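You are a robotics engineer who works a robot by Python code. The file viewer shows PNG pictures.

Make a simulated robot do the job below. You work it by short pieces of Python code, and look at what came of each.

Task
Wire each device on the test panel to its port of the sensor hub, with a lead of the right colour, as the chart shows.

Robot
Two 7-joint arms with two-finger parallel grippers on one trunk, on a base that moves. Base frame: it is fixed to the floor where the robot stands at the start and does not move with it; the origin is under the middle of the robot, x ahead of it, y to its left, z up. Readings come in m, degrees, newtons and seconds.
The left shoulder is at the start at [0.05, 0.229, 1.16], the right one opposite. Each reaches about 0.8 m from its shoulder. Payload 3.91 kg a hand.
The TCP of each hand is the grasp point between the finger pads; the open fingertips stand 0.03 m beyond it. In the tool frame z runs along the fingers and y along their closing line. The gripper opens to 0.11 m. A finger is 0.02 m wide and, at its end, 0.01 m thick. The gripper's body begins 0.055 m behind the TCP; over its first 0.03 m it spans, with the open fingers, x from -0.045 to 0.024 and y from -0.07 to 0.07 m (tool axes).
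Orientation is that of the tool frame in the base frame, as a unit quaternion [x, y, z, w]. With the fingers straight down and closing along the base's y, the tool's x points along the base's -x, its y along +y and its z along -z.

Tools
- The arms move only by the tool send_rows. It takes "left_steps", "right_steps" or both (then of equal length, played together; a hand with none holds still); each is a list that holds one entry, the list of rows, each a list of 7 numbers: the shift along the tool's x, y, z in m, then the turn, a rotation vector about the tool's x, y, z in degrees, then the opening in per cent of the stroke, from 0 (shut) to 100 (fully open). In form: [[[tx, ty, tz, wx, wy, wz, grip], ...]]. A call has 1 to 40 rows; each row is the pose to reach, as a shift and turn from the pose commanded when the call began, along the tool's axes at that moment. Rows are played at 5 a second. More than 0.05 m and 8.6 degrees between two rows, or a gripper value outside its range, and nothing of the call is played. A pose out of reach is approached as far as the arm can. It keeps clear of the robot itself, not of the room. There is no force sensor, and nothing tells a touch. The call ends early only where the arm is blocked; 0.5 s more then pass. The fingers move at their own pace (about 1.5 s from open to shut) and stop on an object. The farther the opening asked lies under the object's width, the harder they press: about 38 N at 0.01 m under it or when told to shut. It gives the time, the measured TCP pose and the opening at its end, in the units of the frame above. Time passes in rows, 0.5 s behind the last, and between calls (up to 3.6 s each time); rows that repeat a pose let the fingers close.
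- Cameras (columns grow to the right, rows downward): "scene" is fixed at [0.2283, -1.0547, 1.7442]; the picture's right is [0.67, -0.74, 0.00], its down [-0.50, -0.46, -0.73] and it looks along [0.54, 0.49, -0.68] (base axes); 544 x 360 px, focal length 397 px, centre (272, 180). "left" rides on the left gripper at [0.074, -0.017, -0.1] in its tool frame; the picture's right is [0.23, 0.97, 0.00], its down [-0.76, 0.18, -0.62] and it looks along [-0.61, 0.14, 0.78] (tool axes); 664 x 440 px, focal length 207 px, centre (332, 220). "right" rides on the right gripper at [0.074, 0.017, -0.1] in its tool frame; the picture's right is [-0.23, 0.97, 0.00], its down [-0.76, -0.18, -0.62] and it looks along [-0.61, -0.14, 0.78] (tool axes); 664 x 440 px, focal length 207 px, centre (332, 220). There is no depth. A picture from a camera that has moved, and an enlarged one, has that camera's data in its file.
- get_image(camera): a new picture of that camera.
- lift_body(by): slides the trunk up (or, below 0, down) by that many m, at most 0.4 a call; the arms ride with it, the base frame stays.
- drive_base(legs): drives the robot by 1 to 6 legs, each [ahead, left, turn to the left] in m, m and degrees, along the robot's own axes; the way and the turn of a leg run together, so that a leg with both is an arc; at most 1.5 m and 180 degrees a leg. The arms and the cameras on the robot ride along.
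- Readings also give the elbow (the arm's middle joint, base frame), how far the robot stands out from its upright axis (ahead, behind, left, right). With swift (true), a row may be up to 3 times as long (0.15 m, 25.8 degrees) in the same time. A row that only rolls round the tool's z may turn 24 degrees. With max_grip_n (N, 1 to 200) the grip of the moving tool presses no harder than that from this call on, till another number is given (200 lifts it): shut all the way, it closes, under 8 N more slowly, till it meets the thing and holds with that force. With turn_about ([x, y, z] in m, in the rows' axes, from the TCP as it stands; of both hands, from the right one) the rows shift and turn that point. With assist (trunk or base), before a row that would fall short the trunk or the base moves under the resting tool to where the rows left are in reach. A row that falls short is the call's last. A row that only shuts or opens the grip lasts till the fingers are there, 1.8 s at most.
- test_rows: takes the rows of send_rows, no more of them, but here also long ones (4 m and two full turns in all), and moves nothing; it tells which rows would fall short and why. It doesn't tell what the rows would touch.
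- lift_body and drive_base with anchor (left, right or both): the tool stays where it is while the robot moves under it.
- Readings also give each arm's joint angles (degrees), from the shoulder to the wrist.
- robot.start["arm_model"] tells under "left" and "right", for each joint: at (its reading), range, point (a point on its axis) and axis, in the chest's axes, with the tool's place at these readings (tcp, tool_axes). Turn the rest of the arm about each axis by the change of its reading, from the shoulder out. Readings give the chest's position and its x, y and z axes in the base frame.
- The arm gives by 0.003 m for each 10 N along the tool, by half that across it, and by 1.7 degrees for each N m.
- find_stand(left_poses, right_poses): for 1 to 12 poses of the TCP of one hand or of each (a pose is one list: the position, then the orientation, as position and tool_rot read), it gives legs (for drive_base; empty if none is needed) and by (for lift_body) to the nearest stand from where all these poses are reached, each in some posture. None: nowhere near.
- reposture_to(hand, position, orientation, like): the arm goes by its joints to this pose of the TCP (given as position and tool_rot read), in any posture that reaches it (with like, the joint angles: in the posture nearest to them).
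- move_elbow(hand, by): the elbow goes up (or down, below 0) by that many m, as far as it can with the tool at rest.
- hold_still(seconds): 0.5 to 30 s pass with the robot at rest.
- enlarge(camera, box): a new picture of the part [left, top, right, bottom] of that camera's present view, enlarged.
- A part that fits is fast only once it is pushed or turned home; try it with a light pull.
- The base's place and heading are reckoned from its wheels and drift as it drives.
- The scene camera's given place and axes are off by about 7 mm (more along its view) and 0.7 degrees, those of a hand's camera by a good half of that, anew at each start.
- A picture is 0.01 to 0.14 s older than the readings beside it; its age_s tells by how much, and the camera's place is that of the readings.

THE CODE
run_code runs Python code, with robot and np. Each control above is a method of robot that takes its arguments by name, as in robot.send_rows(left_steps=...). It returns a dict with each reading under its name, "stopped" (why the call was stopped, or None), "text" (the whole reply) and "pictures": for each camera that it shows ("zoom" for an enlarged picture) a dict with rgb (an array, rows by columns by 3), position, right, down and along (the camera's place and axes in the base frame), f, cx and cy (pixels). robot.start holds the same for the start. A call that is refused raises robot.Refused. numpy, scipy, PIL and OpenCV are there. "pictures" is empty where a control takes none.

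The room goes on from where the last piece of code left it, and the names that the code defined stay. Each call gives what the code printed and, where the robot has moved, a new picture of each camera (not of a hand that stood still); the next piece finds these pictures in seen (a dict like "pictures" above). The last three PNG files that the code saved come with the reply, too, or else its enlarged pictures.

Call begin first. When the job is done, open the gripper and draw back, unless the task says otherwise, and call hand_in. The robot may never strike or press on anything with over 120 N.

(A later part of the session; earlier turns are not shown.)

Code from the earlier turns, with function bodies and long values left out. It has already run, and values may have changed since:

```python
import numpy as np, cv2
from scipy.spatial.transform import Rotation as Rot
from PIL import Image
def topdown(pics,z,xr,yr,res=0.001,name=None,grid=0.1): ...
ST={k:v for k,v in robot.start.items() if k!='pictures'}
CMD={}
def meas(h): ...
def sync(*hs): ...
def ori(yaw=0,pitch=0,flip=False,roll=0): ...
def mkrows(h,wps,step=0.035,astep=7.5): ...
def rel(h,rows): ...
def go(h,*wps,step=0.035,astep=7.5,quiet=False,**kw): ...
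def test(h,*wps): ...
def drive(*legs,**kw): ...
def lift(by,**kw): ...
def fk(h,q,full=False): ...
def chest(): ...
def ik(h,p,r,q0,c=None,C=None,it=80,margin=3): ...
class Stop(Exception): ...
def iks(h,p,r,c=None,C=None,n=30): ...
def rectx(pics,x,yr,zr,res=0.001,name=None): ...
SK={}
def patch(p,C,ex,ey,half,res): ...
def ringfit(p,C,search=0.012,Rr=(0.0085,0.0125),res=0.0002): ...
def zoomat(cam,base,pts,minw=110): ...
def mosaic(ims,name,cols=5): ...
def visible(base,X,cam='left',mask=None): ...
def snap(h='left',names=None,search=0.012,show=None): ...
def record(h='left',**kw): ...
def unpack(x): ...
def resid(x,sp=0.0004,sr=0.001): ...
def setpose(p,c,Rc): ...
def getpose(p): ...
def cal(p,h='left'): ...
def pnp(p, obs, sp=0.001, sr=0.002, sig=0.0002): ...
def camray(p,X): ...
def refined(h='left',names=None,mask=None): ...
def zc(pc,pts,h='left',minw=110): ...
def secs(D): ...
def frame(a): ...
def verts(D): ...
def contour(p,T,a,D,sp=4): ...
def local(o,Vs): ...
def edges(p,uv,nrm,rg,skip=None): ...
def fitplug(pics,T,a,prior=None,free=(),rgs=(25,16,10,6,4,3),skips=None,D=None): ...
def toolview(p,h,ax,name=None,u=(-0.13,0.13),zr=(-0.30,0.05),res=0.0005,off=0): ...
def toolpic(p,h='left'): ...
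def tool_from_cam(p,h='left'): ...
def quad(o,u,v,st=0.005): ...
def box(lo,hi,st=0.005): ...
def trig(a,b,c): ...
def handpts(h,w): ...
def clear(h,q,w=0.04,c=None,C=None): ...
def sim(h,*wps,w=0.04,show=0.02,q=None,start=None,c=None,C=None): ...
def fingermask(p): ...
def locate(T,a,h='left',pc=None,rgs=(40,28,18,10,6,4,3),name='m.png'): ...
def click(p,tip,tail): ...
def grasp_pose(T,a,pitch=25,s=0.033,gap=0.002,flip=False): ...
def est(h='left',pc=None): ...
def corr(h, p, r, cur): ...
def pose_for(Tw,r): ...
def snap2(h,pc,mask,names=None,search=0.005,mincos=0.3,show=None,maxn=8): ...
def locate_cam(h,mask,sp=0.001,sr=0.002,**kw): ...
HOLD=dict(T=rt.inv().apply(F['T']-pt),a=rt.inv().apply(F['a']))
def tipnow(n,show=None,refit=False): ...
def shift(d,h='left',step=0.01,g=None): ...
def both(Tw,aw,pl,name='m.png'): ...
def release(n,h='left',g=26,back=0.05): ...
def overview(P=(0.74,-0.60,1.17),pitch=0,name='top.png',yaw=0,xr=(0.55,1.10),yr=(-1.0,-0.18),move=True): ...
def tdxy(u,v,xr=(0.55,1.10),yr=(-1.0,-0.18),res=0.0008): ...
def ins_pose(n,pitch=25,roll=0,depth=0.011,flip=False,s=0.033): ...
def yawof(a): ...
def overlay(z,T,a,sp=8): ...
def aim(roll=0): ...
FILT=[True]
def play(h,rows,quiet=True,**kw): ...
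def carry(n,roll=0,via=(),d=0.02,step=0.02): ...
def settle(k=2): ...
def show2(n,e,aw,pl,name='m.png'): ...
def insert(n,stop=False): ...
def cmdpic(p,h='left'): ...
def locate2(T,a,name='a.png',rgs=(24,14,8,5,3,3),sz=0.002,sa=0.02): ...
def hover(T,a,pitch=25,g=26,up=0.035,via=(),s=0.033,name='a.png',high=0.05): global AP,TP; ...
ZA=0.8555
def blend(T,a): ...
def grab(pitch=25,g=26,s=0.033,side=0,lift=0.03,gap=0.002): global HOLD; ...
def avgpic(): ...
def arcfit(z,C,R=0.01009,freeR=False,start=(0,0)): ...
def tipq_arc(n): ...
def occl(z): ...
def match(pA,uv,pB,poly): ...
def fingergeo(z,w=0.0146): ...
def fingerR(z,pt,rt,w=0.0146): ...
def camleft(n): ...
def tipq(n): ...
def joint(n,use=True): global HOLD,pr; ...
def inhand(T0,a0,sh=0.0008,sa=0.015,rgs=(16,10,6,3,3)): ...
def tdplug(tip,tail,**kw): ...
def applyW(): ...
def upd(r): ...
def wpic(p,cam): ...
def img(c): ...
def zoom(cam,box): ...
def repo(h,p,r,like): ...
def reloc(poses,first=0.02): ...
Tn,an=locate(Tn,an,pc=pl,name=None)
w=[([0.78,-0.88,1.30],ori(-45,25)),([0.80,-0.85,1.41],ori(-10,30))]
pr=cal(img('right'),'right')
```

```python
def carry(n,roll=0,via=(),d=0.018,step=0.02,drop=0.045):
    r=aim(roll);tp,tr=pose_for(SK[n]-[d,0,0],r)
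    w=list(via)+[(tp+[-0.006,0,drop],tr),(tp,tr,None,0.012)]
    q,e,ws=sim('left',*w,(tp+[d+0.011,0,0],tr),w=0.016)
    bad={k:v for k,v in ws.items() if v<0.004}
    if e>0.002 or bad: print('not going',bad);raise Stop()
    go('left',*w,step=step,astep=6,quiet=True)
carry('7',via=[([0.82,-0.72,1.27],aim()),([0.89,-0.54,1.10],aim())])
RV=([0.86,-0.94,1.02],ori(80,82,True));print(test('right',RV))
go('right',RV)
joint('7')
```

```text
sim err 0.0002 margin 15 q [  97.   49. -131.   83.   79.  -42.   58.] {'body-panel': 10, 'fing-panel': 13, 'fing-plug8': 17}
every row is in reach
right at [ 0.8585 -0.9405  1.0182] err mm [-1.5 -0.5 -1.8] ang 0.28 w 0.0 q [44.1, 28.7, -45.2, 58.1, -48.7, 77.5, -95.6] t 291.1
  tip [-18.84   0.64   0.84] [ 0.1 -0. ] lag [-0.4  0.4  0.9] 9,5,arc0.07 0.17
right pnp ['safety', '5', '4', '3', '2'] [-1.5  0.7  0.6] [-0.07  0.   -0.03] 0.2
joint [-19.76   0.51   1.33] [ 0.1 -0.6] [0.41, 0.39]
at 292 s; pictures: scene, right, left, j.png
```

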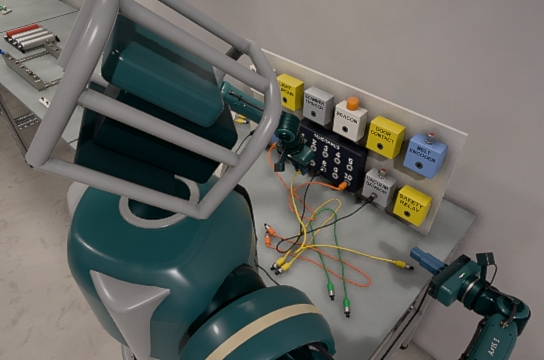

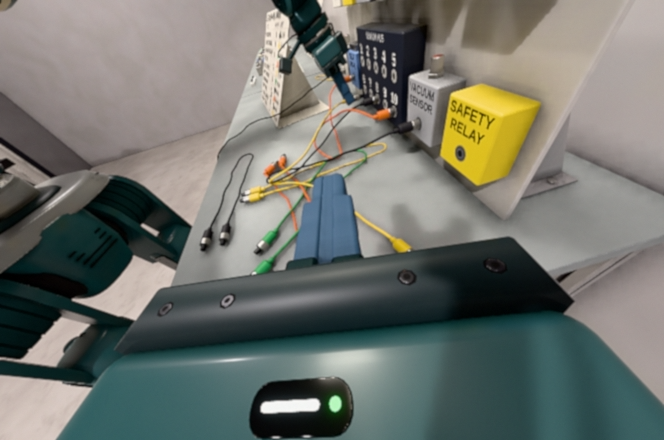

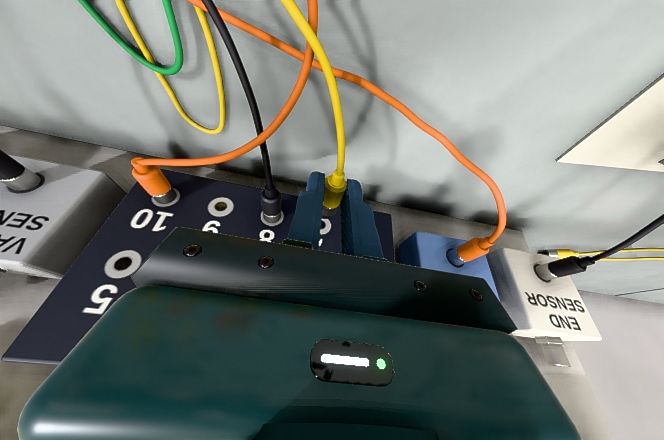

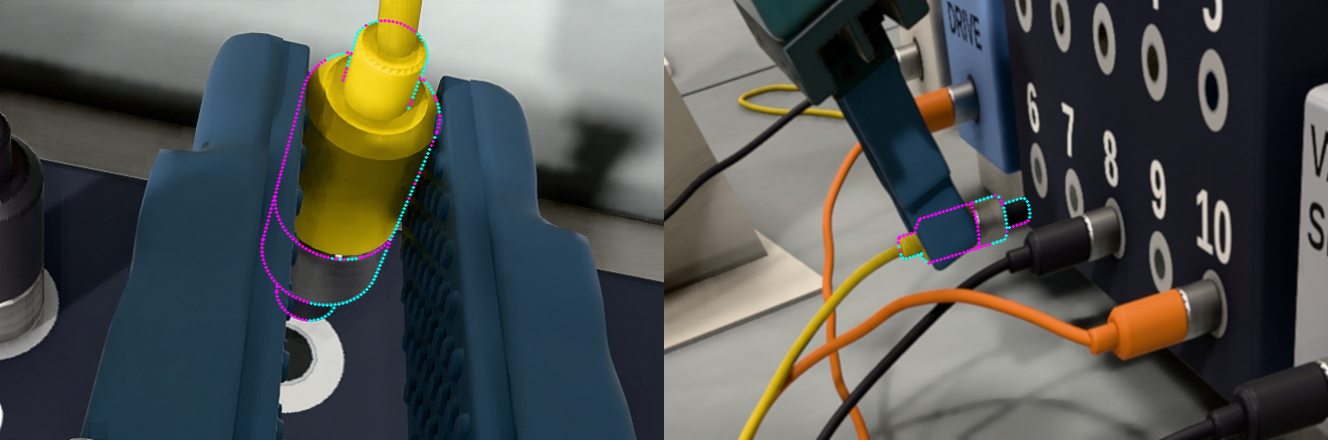

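```python
def insert(n):
    FILT[0]=False
    try:
        e,aw,pl,lag=tipq(n)
        p,r=CMD['left'];dR=Rot.from_rotvec(np.cross(aw,[1,0,0]));Tc=p+r.apply(HOLD['T'])
        r2=dR*r;go('left',(Tc+np.array([-0.004,0,0])-e-r2.apply(HOLD['T']),r2),step=0.006,quiet=True);settle()
        for k in range(4):
            e,aw,pl,lag0=tipq(n)
            if np.hypot(*e[1:])<0.0005 or k==3: break
            shift([0,-0.55*e[1],-0.55*e[2]]);settle()
        shift([0.005-e[0],-0.4*e[1],-0.4*e[2]],step=0.002);settle(1)
        e,aw,pl,lag=tipq(n)
        if e[0]<0.0015 or np.abs(e[1:]).max()>0.0009:
            print('not entering');show2(n,e,aw,pl);raise Stop()
        shift([0.0135,0,0],step=0.002);settle(1)
        e,aw,pl,lag=tipq(n)
        for k in range(2):
            if e[0]>0.0100: break
            shift([0.002,0,0],step=0.002);settle(1);e,aw,pl,lag=tipq(n)
        if e[0]<0.0100: print('not home');shift([(lag-lag0)[0],0,0],step=0.003);show2(n,e,aw,pl);raise Stop()
        home=e[0]
        shift([(lag-lag0)[0]-0.0022,0,0],step=0.003);settle(1)
        e,aw,pl,lag=tipq(n);show2(n,e,aw,pl)
        shift([0.0025,0,0])
        if e[0]<home-0.0006: print('gave way');raise Stop()
        print(n,'seated, depth %.2f, under pull %.2f'%(home*1000,e[0]*1000))
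    finally: FILT[0]=True
insert('7');release('7',g=24)
go('left',([0.88,-0.55,1.08],ori(0,15),100),quiet=True)
go('right',([0.80,-1.02,1.10],ori(75,70,True)),quiet=True)
ov=overview(P=(0.75,-0.70,1.17),yaw=-10)
```

```text
tip [-19.76   0.51   1.33] [ 0.1 -0.6] lag [-0.4  0.4  0.9] 9,5,arc0.07 0.17
  tip [-4.02  0.41  0.59] [ 0.1 -0.2] lag [-0.3  0.8  1.6] 9,5,arc0.04 0.15
  tip [-4.    0.43  0.67] [ 0.1 -0.2] lag [-0.3  1.1  2. ] 9,5,arc0.04 0.13
  tip [-4.03  0.44 -0.45] [ 0.2 -0.2] lag [-0.3  1.3  1.3] 9,5,arc0.08 0.22
  tip [-3.98 -0.33 -0.1 ] [ 0.1 -0.2] lag [-0.3  0.8  1.4] 9,5,arc0.09 0.24
  tip [ 3.09 -0.11  0.03] [ 0.2 -0.4] lag [-2.1  0.8  1.6] 9,5,arc0.07 0.2
  tip [10.78 -0.09 -0.01] [ 0.1 -0.5] lag [-7.9  0.9  1.7] 9,5,arc0.10 0.27
  tip [10.57 -0.08  0.15] [0.1 0.2] lag [1.3 1.  1.3] 9,5,arc0.05 0.08
7 seated, depth 10.78, under pull 10.57
at 308 s; pictures: scene, right, left, m.png, top.png
```

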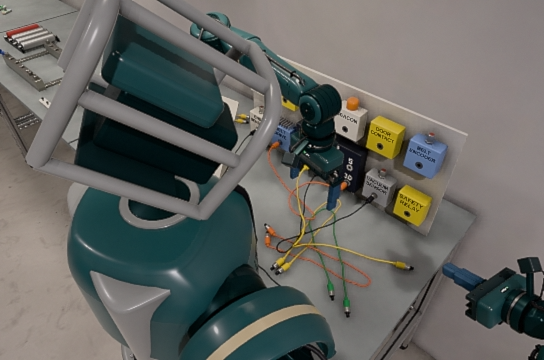

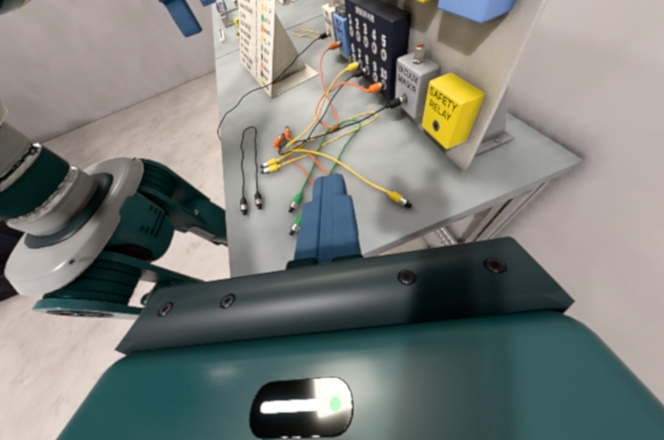

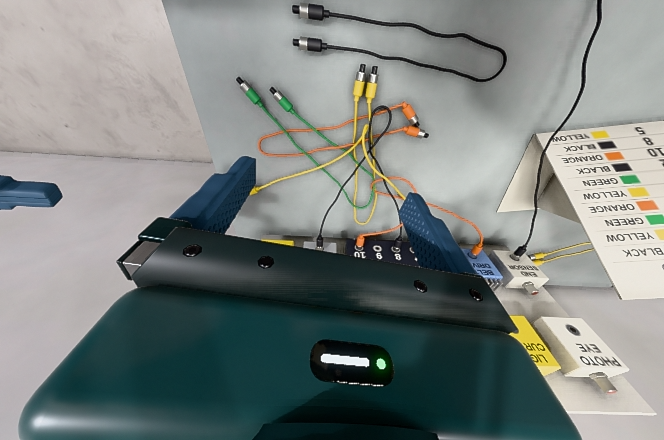

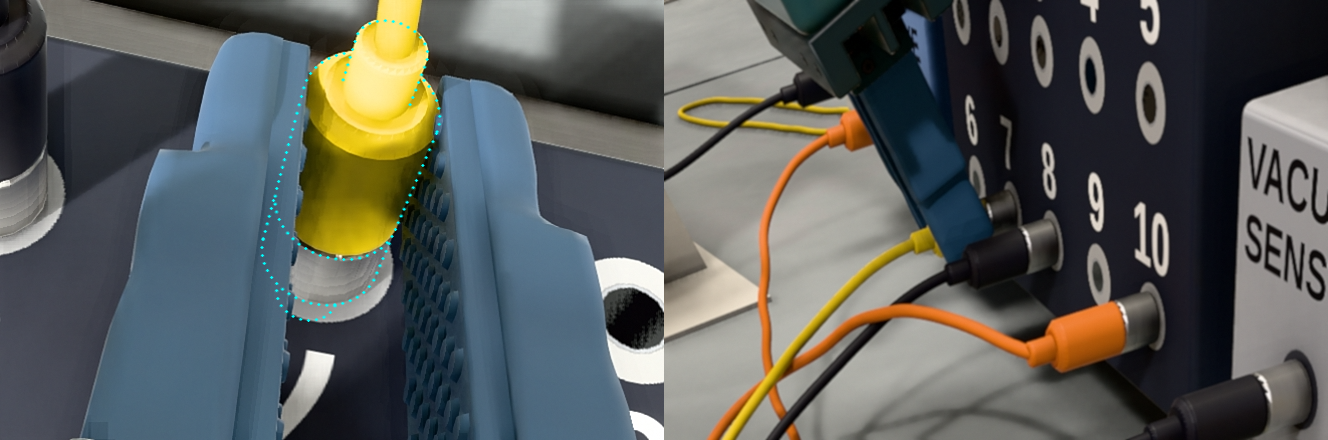

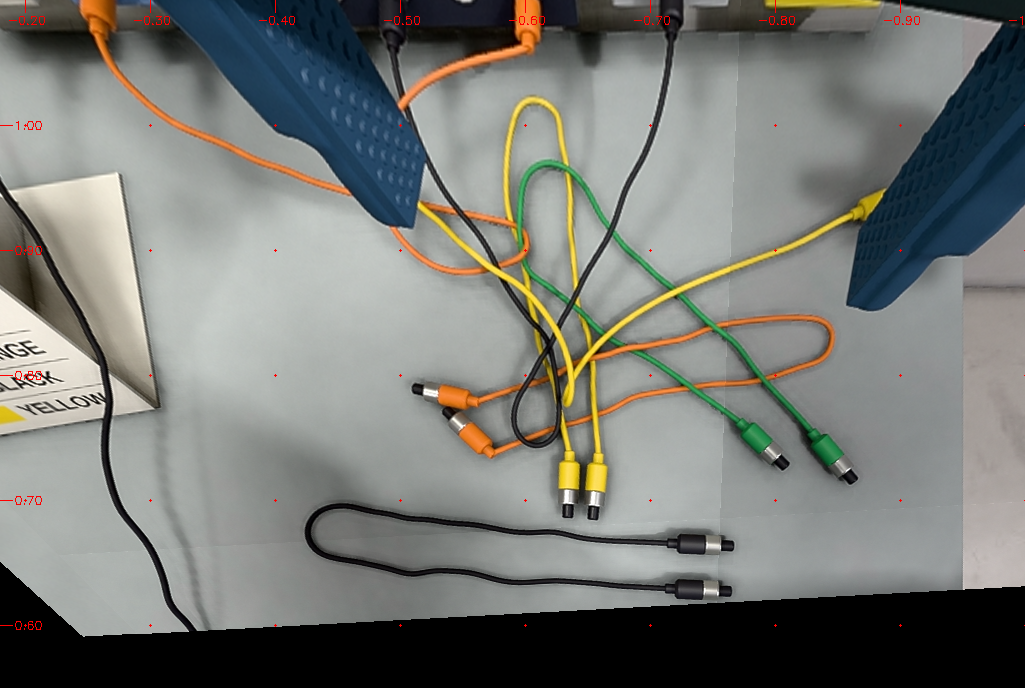

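```python
go('left',([0.86,-0.80,1.05],ori(-50,20),26),quiet=True)
pl=cmdpic(img('left'));z=zc(pl,[[0.94,-0.89,ZA]],minw=130);Image.fromarray(z['rgb']).save('a.png')
```

```text
at 310 s; pictures: scene, left, a.png
```

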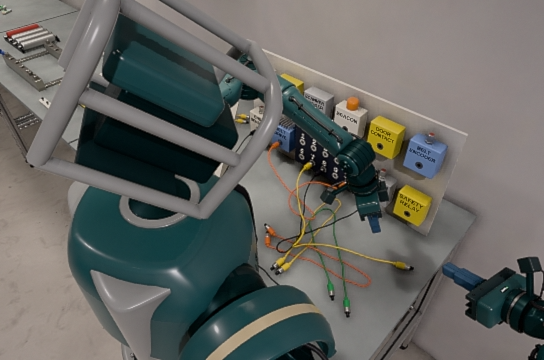

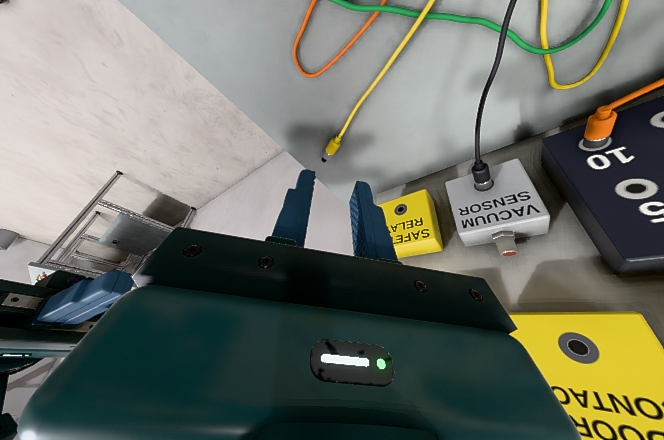

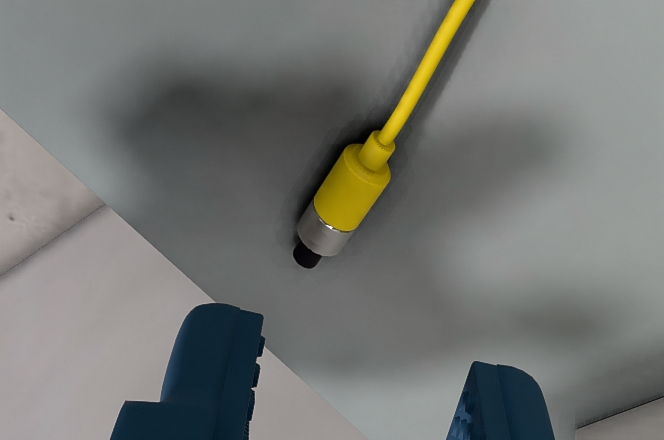

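```python
T,a=click(z,(305,256),(381,140));T,a=locate(T,a,pc=pl,name=None)
hover(T,a,pitch=25,g=28);grab(g=28)
carry('door',via=[([0.90,-0.84,1.0],ori(-40,25)),([0.92,-0.72,1.12],aim())],drop=0.01)
go('right',([0.86,-0.99,1.16],ori(80,88,True)),quiet=True)
joint('door')
```

```text
len 0.0512
plug [ 0.948  -0.9081  0.8555] yaw -66.0 dip 0.4 [0.85]
sim err 0.0002 margin 29 q [  73.    6. -109.   54.   87.  -39.    1.] {'fing-table': 2}
plug [ 0.9476 -0.9085  0.8558] yaw -65.9 dip -0.4 zG-ZA 0.5 [0.9]
dz 0.2 meas-cmd mm [0.1 0.4 0.4]
width 0.0141
inhand [-29.53   0.53  43.24] shift along/up mm 0.07 -1.05 pitch 24.5 [0.45]
sim err 0.0001 margin 33 q [ 104.   28. -108.   82.   80.  -71.   72.] {'fing-panel': 12}
  tip [-17.5    1.25  -1.03] [-0.1 -0.3] lag [ 0.5  0.7 -0.5] enc,beacon,scan,5,4,arc0.07 0.27
right pnp ['enc', 'door', 'beacon', '3', 'safety', '9'] [-3.1 -1.   0.5] [-0.07  0.07  0.01] 0.52
joint [-16.96   1.33  -1.55] [-0.1 -0.7] [0.44, 0.4]
at 321 s; pictures: scene, right, left, a.png, b.png, j.png
```

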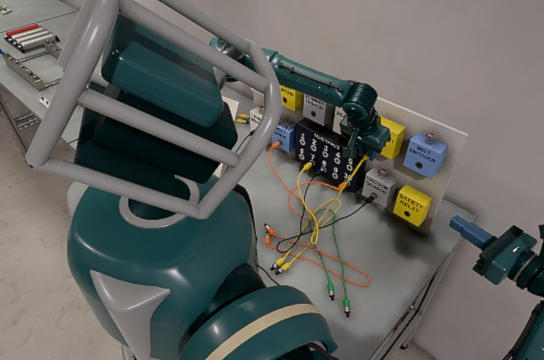

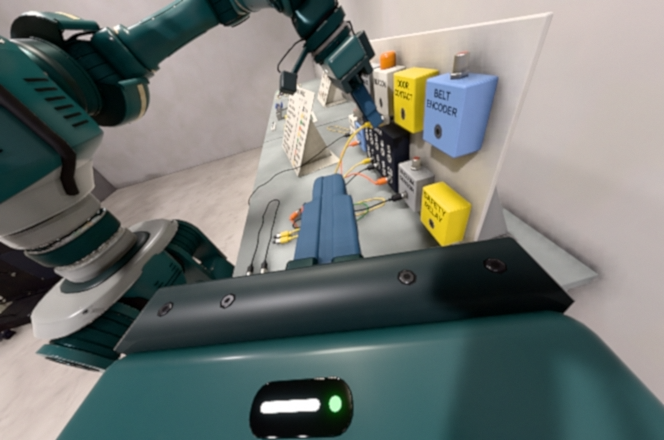

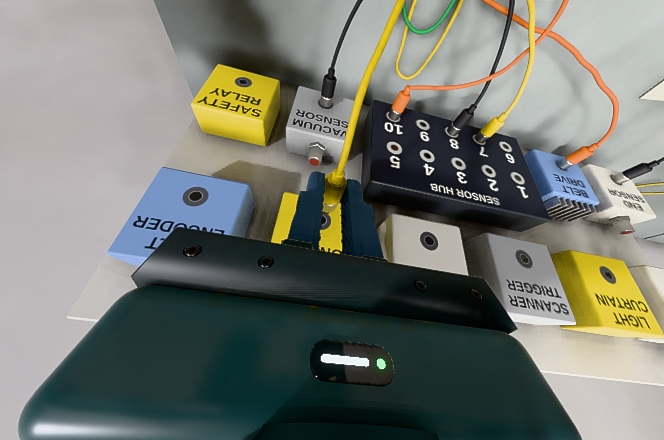

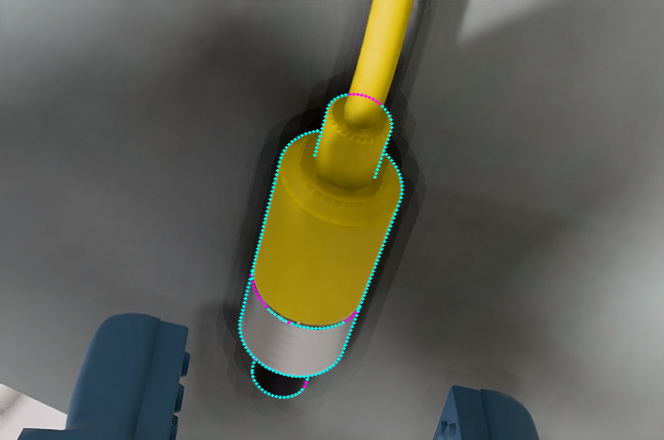

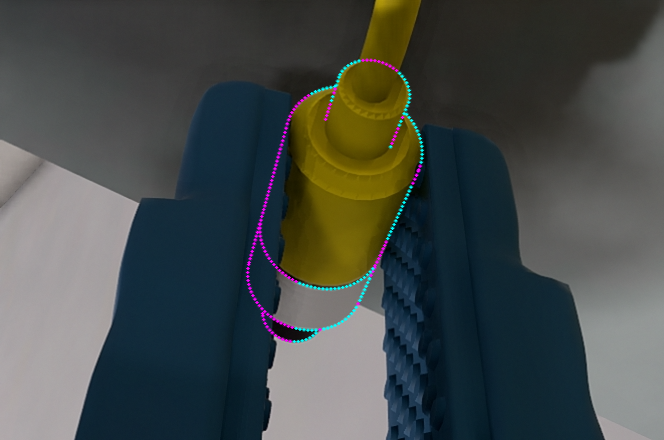

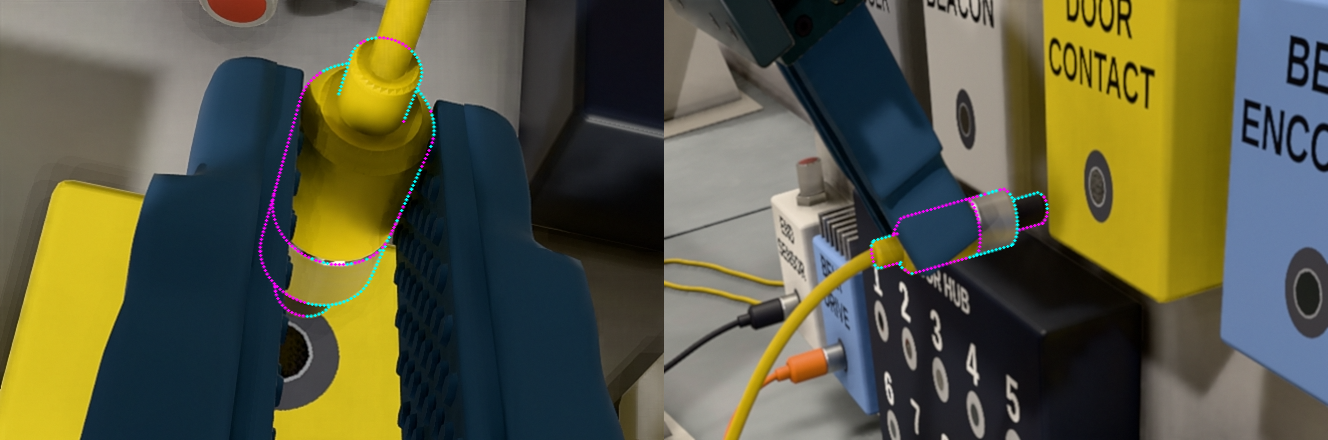

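```python
insert('door');release('door')
go('left',([0.88,-0.66,1.22],ori(0,15),100),quiet=True)
go('right',([0.80,-1.02,1.10],ori(75,70,True)),quiet=True)
ov=overview(P=(0.75,-0.66,1.17),yaw=-10)
```

```text
tip [-16.96   1.33  -1.55] [-0.1 -0.7] lag [ 0.5  0.7 -0.5] enc,beacon,scan,5,4,arc0.07 0.27
  tip [-4.65 -0.44  0.95] [0.2 0.2] lag [-0.3 -0.   0.3] enc,beacon,scan,5,4,arc0.10 0.42
  tip [-4.6  -0.32 -0.15] [0.2 0.2] lag [-0.3 -0.2 -0.3] enc,beacon,scan,5,4,arc0.07 0.28
  tip [3.24 0.14 0.22] [ 0.2 -0.1] lag [-1.8  0.1  0.3] enc,beacon,scan,5,4,arc0.09 0.37
  tip [11.04  0.16  0.1 ] [ 0.2 -0.7] lag [-7.3  0.1  0.6] enc,beacon,scan,5,4,arc0.12 0.51
  tip [11.05  0.17  0.2 ] [0.2 0.3] lag [ 1.5  0.2 -0.1] enc,beacon,scan,5,4,arc0.10 0.43
door seated, depth 11.04, under pull 11.05
at 335 s; pictures: scene, right, left, m.png, top.png
```

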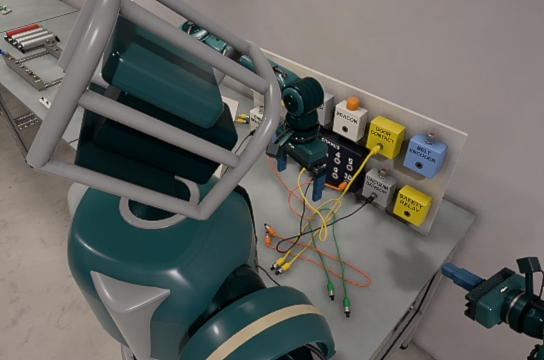

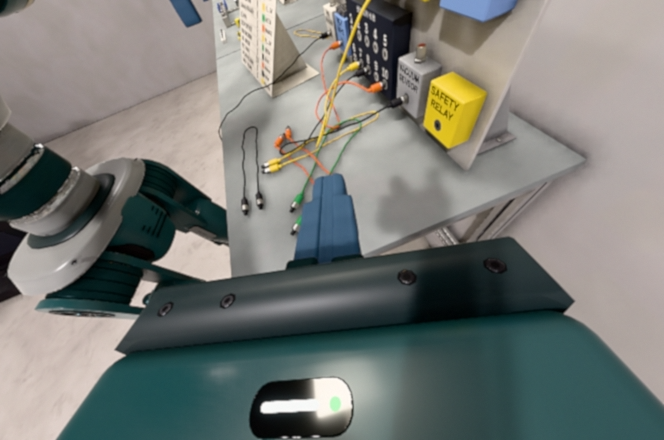

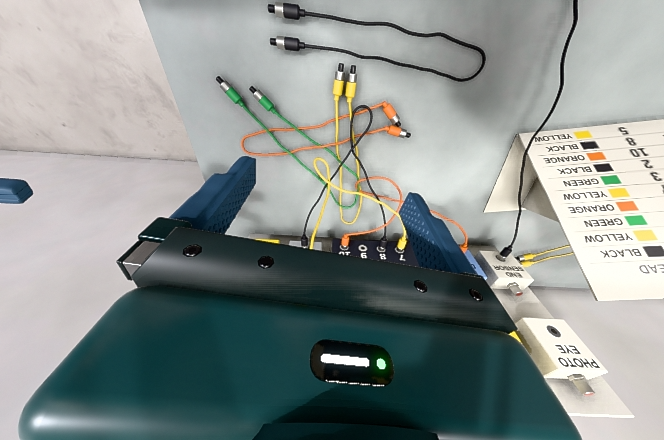

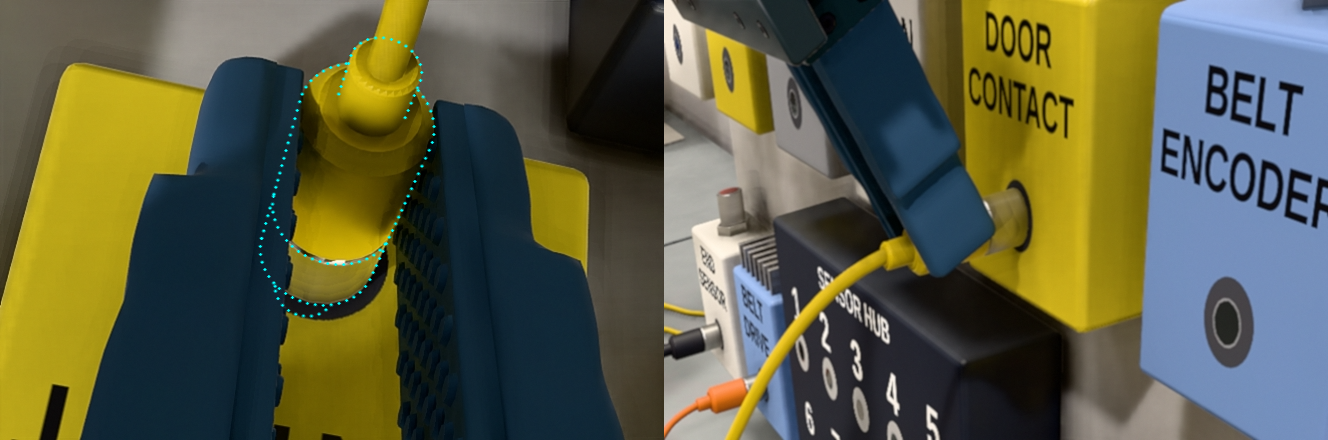

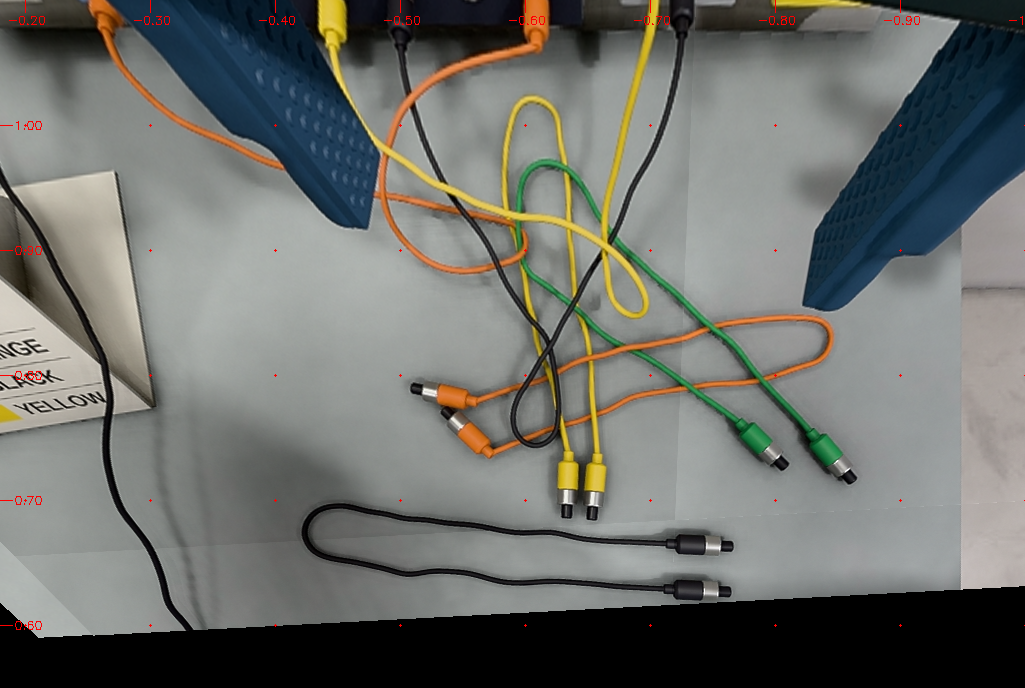

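```python
T,a=tdplug((594,519),(597,452));T,a=locate(T,a,name=None)
Tl,al=tdplug((567,517),(569,451));Tl,al=locate(Tl,al,name=None);print((Tl-0.033*al)-(T-0.033*a))
via=[([0.72,-0.66,1.10],ori(-90,10),20),([0.72,-0.66,1.02],ori(-170,18),20)]
gp,gr=grasp_pose(T,a,18);print(test('left',*via,(gp+[0,0,0.08],gr),(gp,gr)))
hover(T,a,pitch=18,g=20,via=via,s=0.034)
print(ST['left_joint angles'],ST['left_elbow'])
```

```text
len 0.0531
plug [ 0.684  -0.653   0.8555] yaw 174.8 dip 0.1 [0.89]
len 0.0523
plug [ 0.6856 -0.6332  0.8555] yaw 178.1 dip 0.0 [0.9]
[0.0016 0.0217 0.0001]
every row is in reach
sim err 0.0000 margin 9 q [  74.   35. -112.  103.   87.  -66. -103.] {'fing-table': 2}
plug [ 0.6789 -0.6483  0.8518] yaw 168.3 dip 1.6 zG-ZA -4.6 [0.18]
[77.2, 36.7, -110.6, 106.9, 90.1, -69.3, -101.9] [ 0.77 -0.39  1.22]
at 342 s; pictures: scene, left, a.png
```

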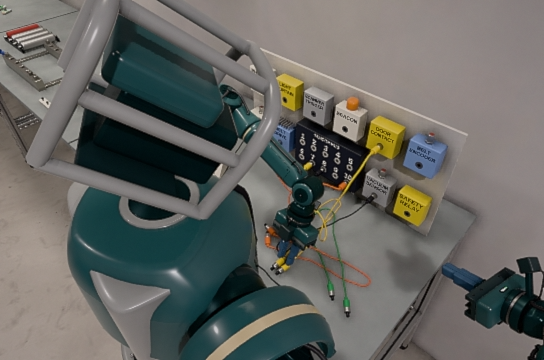

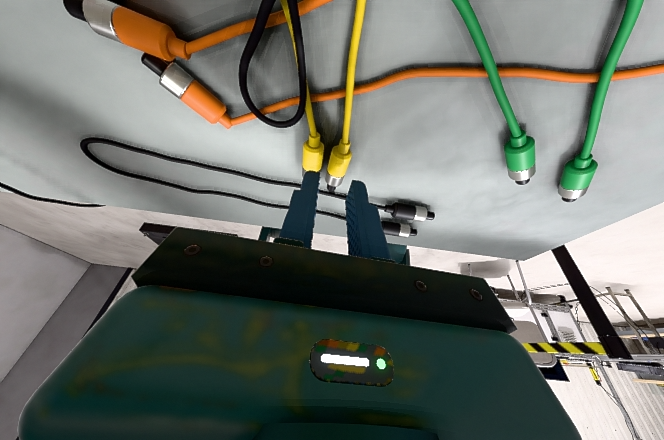

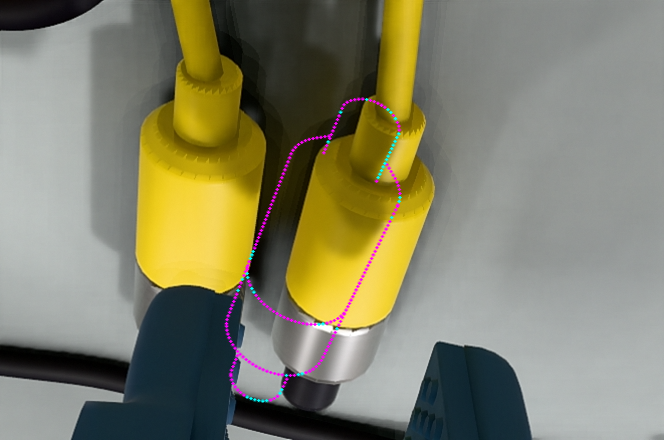

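```python
def locate2(T,a,name='a.png',rgs=(24,14,8,5,3,3),sz=0.002,sa=0.02):
    pc=cmdpic(img('left'));T=np.array(T,float);a=np.array(a,float);lat=np.cross([0,0,1.],a)
    z=zc(pc,[T+0.012*a,T-0.065*a]);sk=[fingermask(z)];best=None
    for dl,da in ((0,0),(0.003,0),(-0.003,0),(0,0.003),(0,-0.003),(0.005,0),(-0.005,0)):
        F=fitplug([z],T+dl*lat+da*a,a,prior=lambda T,a:[(T[2]-ZA)/1e-4,a[2]/0.005],rgs=rgs[:3],skips=sk)
        F=fitplug([z],F['T'],F['a'],prior=lambda T,a:[(T[2]-ZA)/sz,a[2]/sa],rgs=rgs[2:],skips=sk)
        if best is None or F['q'][0]>best['q'][0]: best=F
        if best['q'][0]>0.72: break
    F=best;Image.fromarray(F['vis'][0]).save(name)
    print('plug',F['T'],'yaw %.1f'%yawof(F['a']),'dip %.1f'%np.degrees(np.arcsin(F['a'][2])),'zG-ZA %.1f'%((F['T'][2]-0.03*F['a'][2]-ZA)*1000),F['q'])
    if F['q'][0]<0.5: print('poor fit');raise Stop()
    return F['T'],F['a']
print(CMD['left'][0],meas('left')[0],est()[0])
TP,AP=locate2(T,a)
```

```text
[ 0.7261 -0.6572  0.9162] [ 0.726  -0.6577  0.916 ] [ 0.7262 -0.6575  0.9159]
plug [ 0.684  -0.6567  0.8568] yaw 175.1 dip -0.0 zG-ZA 1.3 [0.82]
at 342 s; pictures: a.png
```

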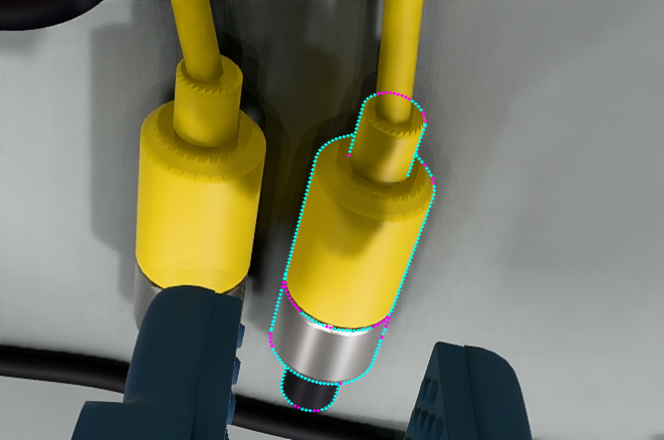

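```python
grab(pitch=18,g=20,s=0.034,side=0.005,lift=0.02)
w=[([0.68,-0.72,0.93],ori(-150,18)),([0.68,-0.86,0.98],ori(-115,18)),([0.69,-0.93,1.03],ori(-100,18))]
sim('left',*w,w=0.016);print(test('left',*w))
go('right',([0.82,-1.10,1.12],ori(80,70,True)),quiet=True)
go('left',*w,step=0.015,astep=5)
Image.fromarray(zoom('scene',[240,150,400,330])['rgb']).save('a.png')
```

```text
dz 0.5 meas-cmd mm [-0.2  0.9  0.1]
width 0.0143
inhand [-31.2    0.64  38.91] shift along/up mm -0.74 -1.42 pitch 18.1 [0.44]
sim err 0.0001 margin 24 q [ 79.   1. -93.  94.  76. -70.   9.] {}
every row is in reach
left at [ 0.6911 -0.9284  1.0287] err mm [ 1.1  1.6 -1.3] ang 0.16 w 0.0142 q [79.7, 1.3, -93.1, 94.3, 76.7, -69.7, 8.7] t 351.1
at 351 s; pictures: scene, right, left, b.png, a.png
```

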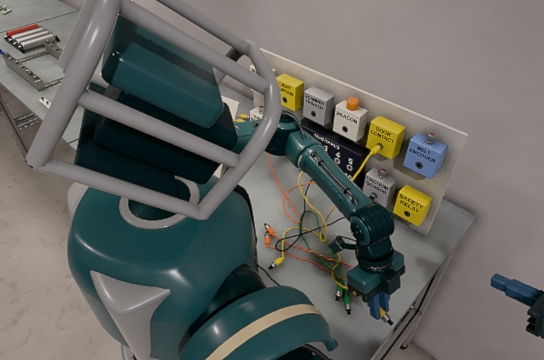

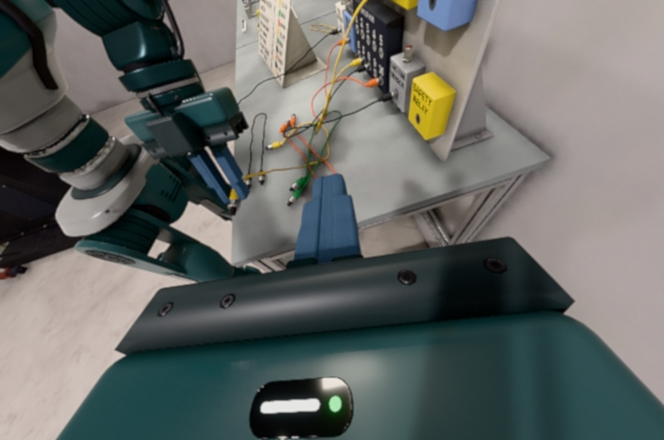

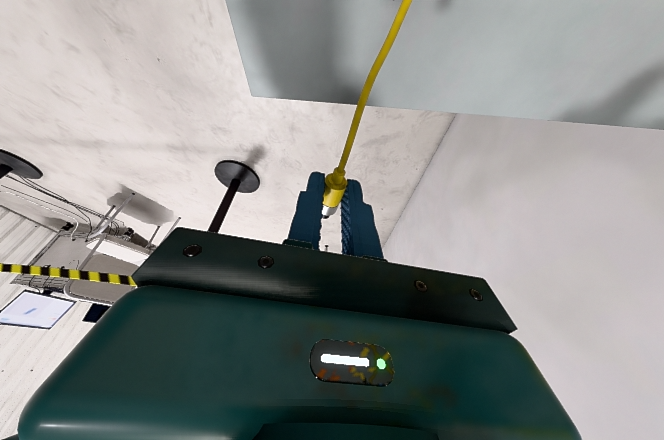

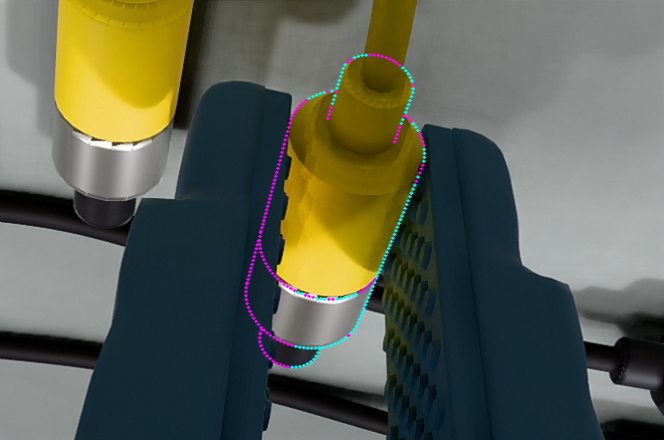

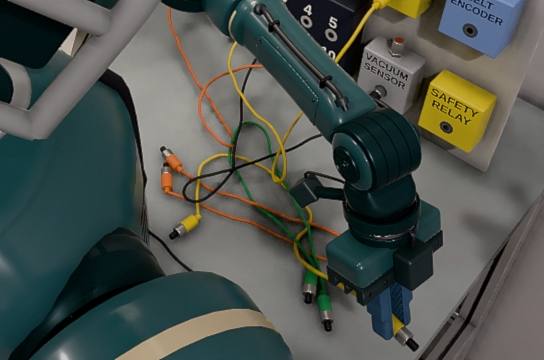

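```python
Image.fromarray(zoom('right',[240,105,390,205])['rgb']).save('a.png')
```

```text
at 351 s; pictures: a.png
```

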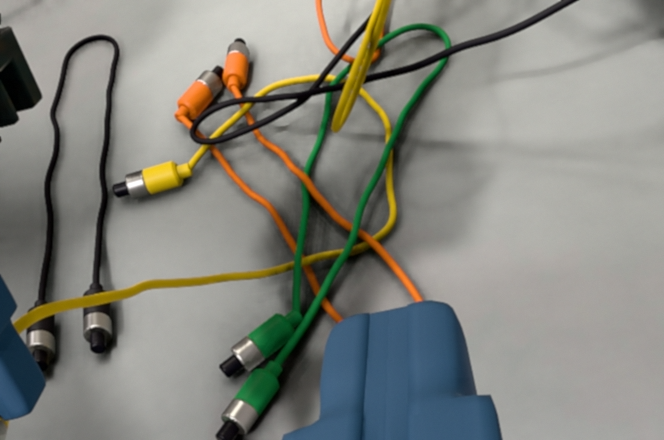

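```python
w=[([0.70,-0.99,1.10],ori(-100,22)),([0.72,-0.99,1.22],ori(-95,25))]
sim('left',*w,w=0.016);print(test('left',*w))
go('right',([0.86,-1.13,1.08],ori(88,70,True)),quiet=True)
go('left',*w,step=0.012,astep=5)
pr=cal(img('right'),'right');Image.fromarray(zc(pr,[[0.62,-0.8,0.85],[0.98,-0.8,0.85],[0.8,-0.5,0.95]],'right')['rgb']).save('a.png')
```

```text
sim err 0.0000 margin 16 q [ 95.  -7. -76.  79.  90. -80.   6.] {}
every row is in reach
!! STOP None err 0.0176 2.0
t: 352.4
left_position: [0.6881, -0.9308, 1.0286]
left_tool_rot: [0.759, 0.632, -0.121, 0.1]
left_width: 0.0142
left_joint angles: [79.6, 1.4, -93.1, 94.4, 76.7, -69.6, 8.6]
left_elbow: [0.774, -0.5802, 1.2235]
right_position: [0.8451, -1.1281, 1.0928]
right_tool_rot: [0.599, 0.558, 0.422, -0.389]
right_width: 0.0
right_joint angles: [72.1, 28.5, -50.9, 14.4, -58.6, 112.6, -108.7]
right_elbow: [0.5913, -1.1357, 1.2137]
right hand out of reach, approached as far as the arm can: row 2 (row 2: joint 6 at its end (1 is at the shoulder); short by 0.018 m and 2.0 degrees)
right joints allow a turn about the tool's z of: [280.0, -60.0]
trunk travel left (down, up): [-0.504, -0.001]
robot x, y, heading: [0.3746, -0.6983, -15.3]
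stands out: [0.644, 0.295, 0.295, 0.515]
chest position: [0.3765, -0.6998, 1.2844]
chest axes: [[0.9655, -0.2604, 0.0001], [0.2604, 0.9655, 0.0003], [-0.0001, -0.0003, 1.0]]
Traceback (most recent call last):
  File "code86", line 4, in <module>
    go('right',([0.86,-1.13,1.08],ori(88,70,True)),quiet=True)
    ~~^^^^^^^^^^^^^^^^^^^^^^^^^^^^^^^^^^^^^^^^^^^^^^^^^^^^^^^^
  File "code5", line 52, in go
    return play(h,mkrows(h,wps,step,astep),quiet,**kw)
  File "code48", line 4, in play
    if not _play(h,rows,quiet,**kw): raise Stop()
                                     ^^^^^^^^^^^^
Stop
at 353 s; pictures: scene, right
```

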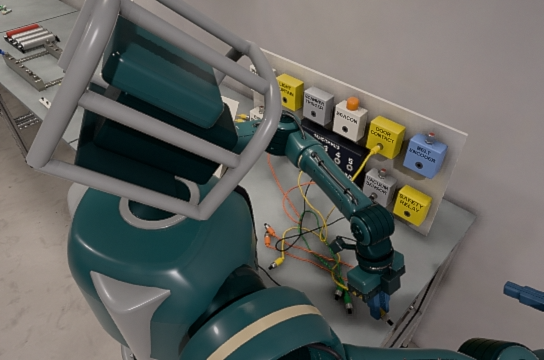

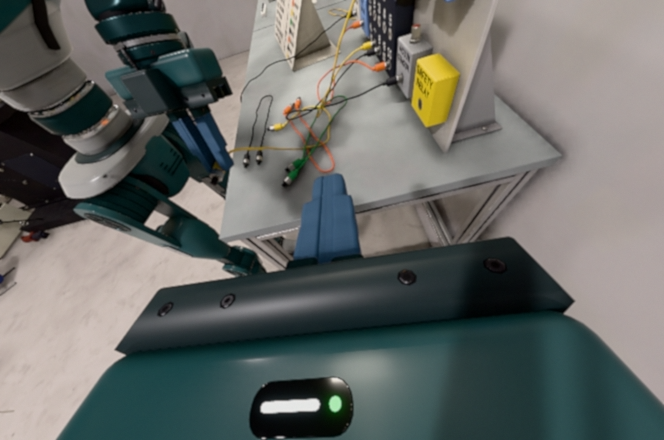

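```python
go('left',*w,step=0.012,astep=5)
def side(name='a.png',pts=([0.62,-0.8,0.85],[0.98,-0.8,0.85],[0.8,-0.5,0.95])):
    pr=cal(img('right'),'right');z=zc(pr,list(pts),'right');Image.fromarray(z['rgb']).save(name);return z
zs=side()
```

```text
left at [ 0.7187 -0.9896  1.2201] err mm [-1.3  0.4  0.1] ang 0.29 w 0.0142 q [95.5, -6.6, -76.0, 79.1, 90.0, -79.2, 6.2] t 357.4
at 358 s; pictures: scene, left, a.png
```

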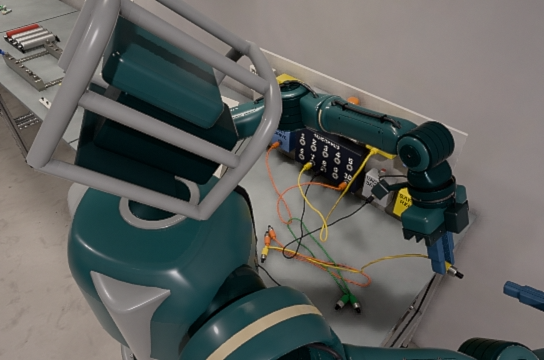

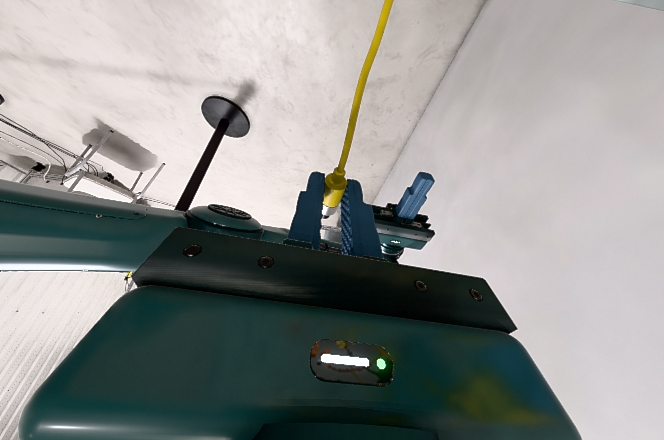

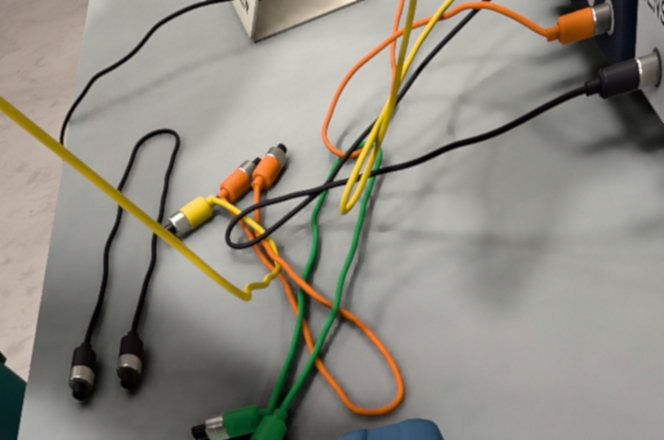

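```python
w=[([0.74,-0.93,1.33],ori(-75,25)),([0.76,-0.85,1.44],ori(-45,28))]
sim('left',*w,w=0.016);print(test('left',*w))
go('left',*w,step=0.012,astep=5);zs=side()
```

```text
sim err 0.0000 margin 13 q [ 122.    8.  -66.   82.   97. -102.   50.] {}
every row is in reach
left at [ 0.7607 -0.8491  1.4415] err mm [0.7 0.9 1.5] ang 0.33 w 0.0143 q [122.0, 7.9, -66.2, 81.1, 97.4, -102.4, 49.4] t 362.9
at 363 s; pictures: scene, left, a.png
```

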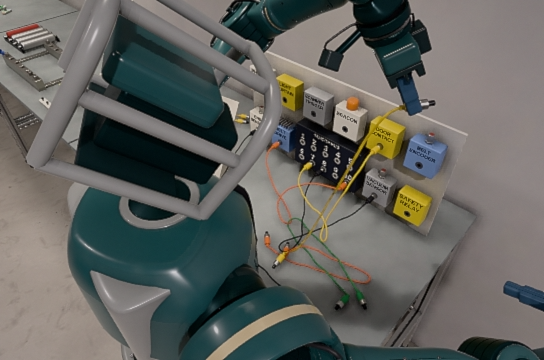

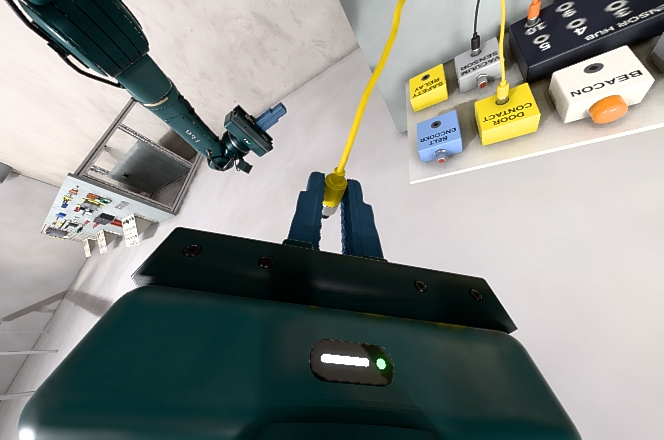

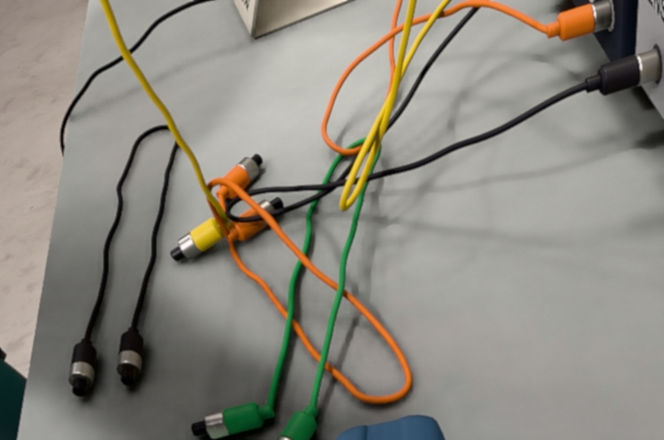

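```python
w=[([0.78,-0.80,1.50],ori(-40,45)),([0.80,-0.76,1.58],ori(-30,55))]
sim('left',*w,w=0.016);print(test('left',*w))
go('left',*w,step=0.01,astep=4);zs=side()
```

```text
sim err 0.0000 margin 14 q [ 134.   20.  -64.   83.   83. -100.   51.] {}
every row is in reach
left at [ 0.8001 -0.7592  1.5802] err mm [0.1 0.8 0.2] ang 0.37 w 0.0143 q [133.4, 20.1, -63.5, 83.4, 82.8, -100.4, 51.3] t 368.9
at 369 s; pictures: scene, left, a.png
```

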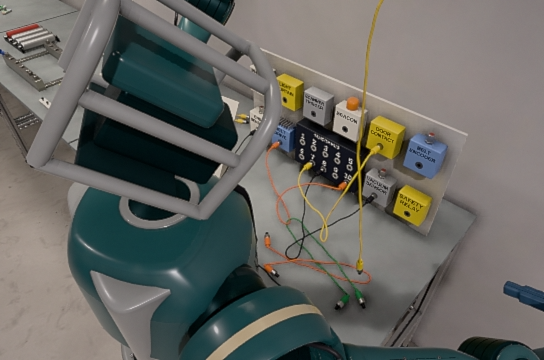

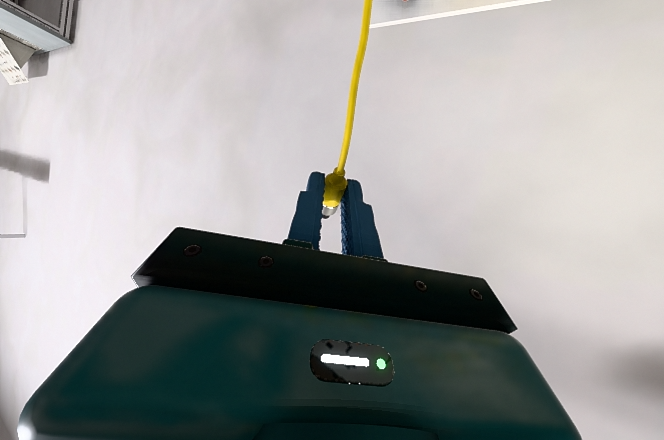

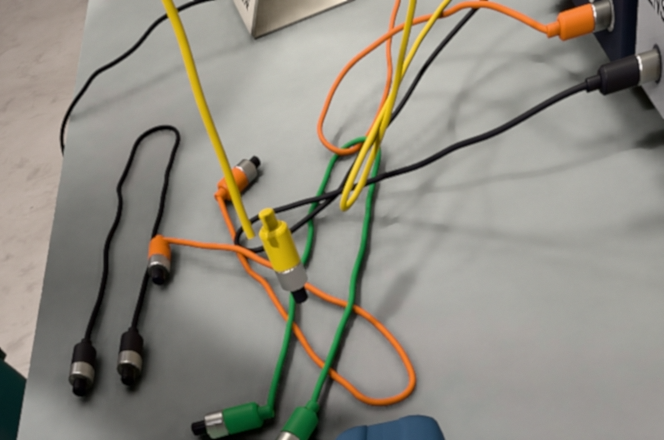

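```python
upd(robot.hold_still(seconds=6));zs=side()
Image.fromarray(zoom('scene',[300,200,420,310])['rgb']).save('b.png')
```

```text
at 379 s; pictures: scene, a.png, b.png
```

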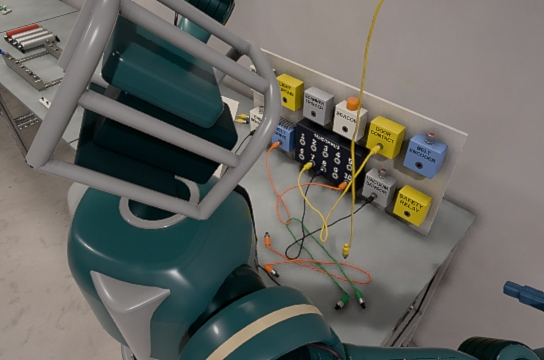

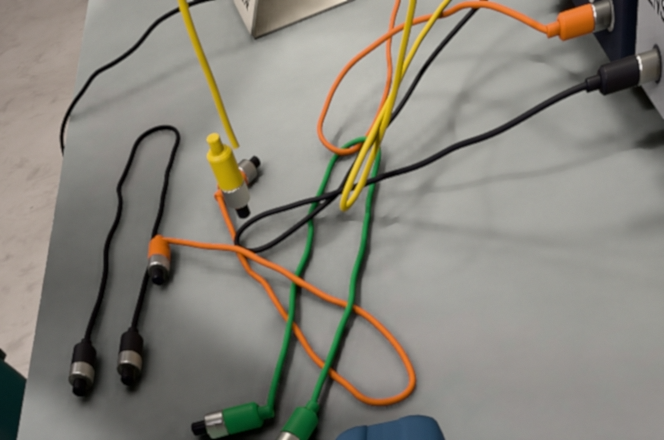

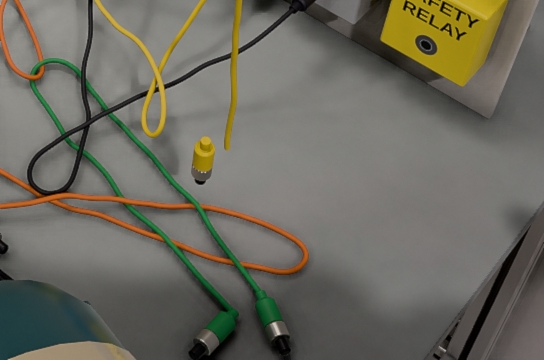

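```python
w=[([0.84,-0.60,1.58],ori(-15,55)),([0.85,-0.45,1.55],ori(0,55))]
sim('left',*w,w=0.016);print(test('left',*w))
go('left',*w,step=0.01,astep=4)
upd(robot.hold_still(seconds=2))
go('left',([0.85,-0.45,1.50],ori(0,52)),([0.87,-0.47,1.45],ori(0,48)),step=0.006,astep=4)
zs=side(pts=([0.62,-0.6,0.85],[0.98,-0.6,0.85],[0.8,-0.35,1.0]))
```

```text
sim err 0.0000 margin 1 q [ 134.   58.  -65.   98.   77. -114.   43.] {}
every row is in reach
left at [ 0.8489 -0.451   1.5485] err mm [-1.1 -1.  -1.5] ang 0.19 w 0.0143 q [143.6, 60.1, -77.9, 98.4, 81.5, -108.8, 44.6] t 390.3
left at [ 0.8706 -0.4699  1.4497] err mm [ 0.6  0.1 -0.3] ang 0.27 w 0.0143 q [135.1, 65.9, -82.1, 110.0, 83.3, -103.7, 52.8] t 396.6
at 397 s; pictures: scene, left, a.png
```

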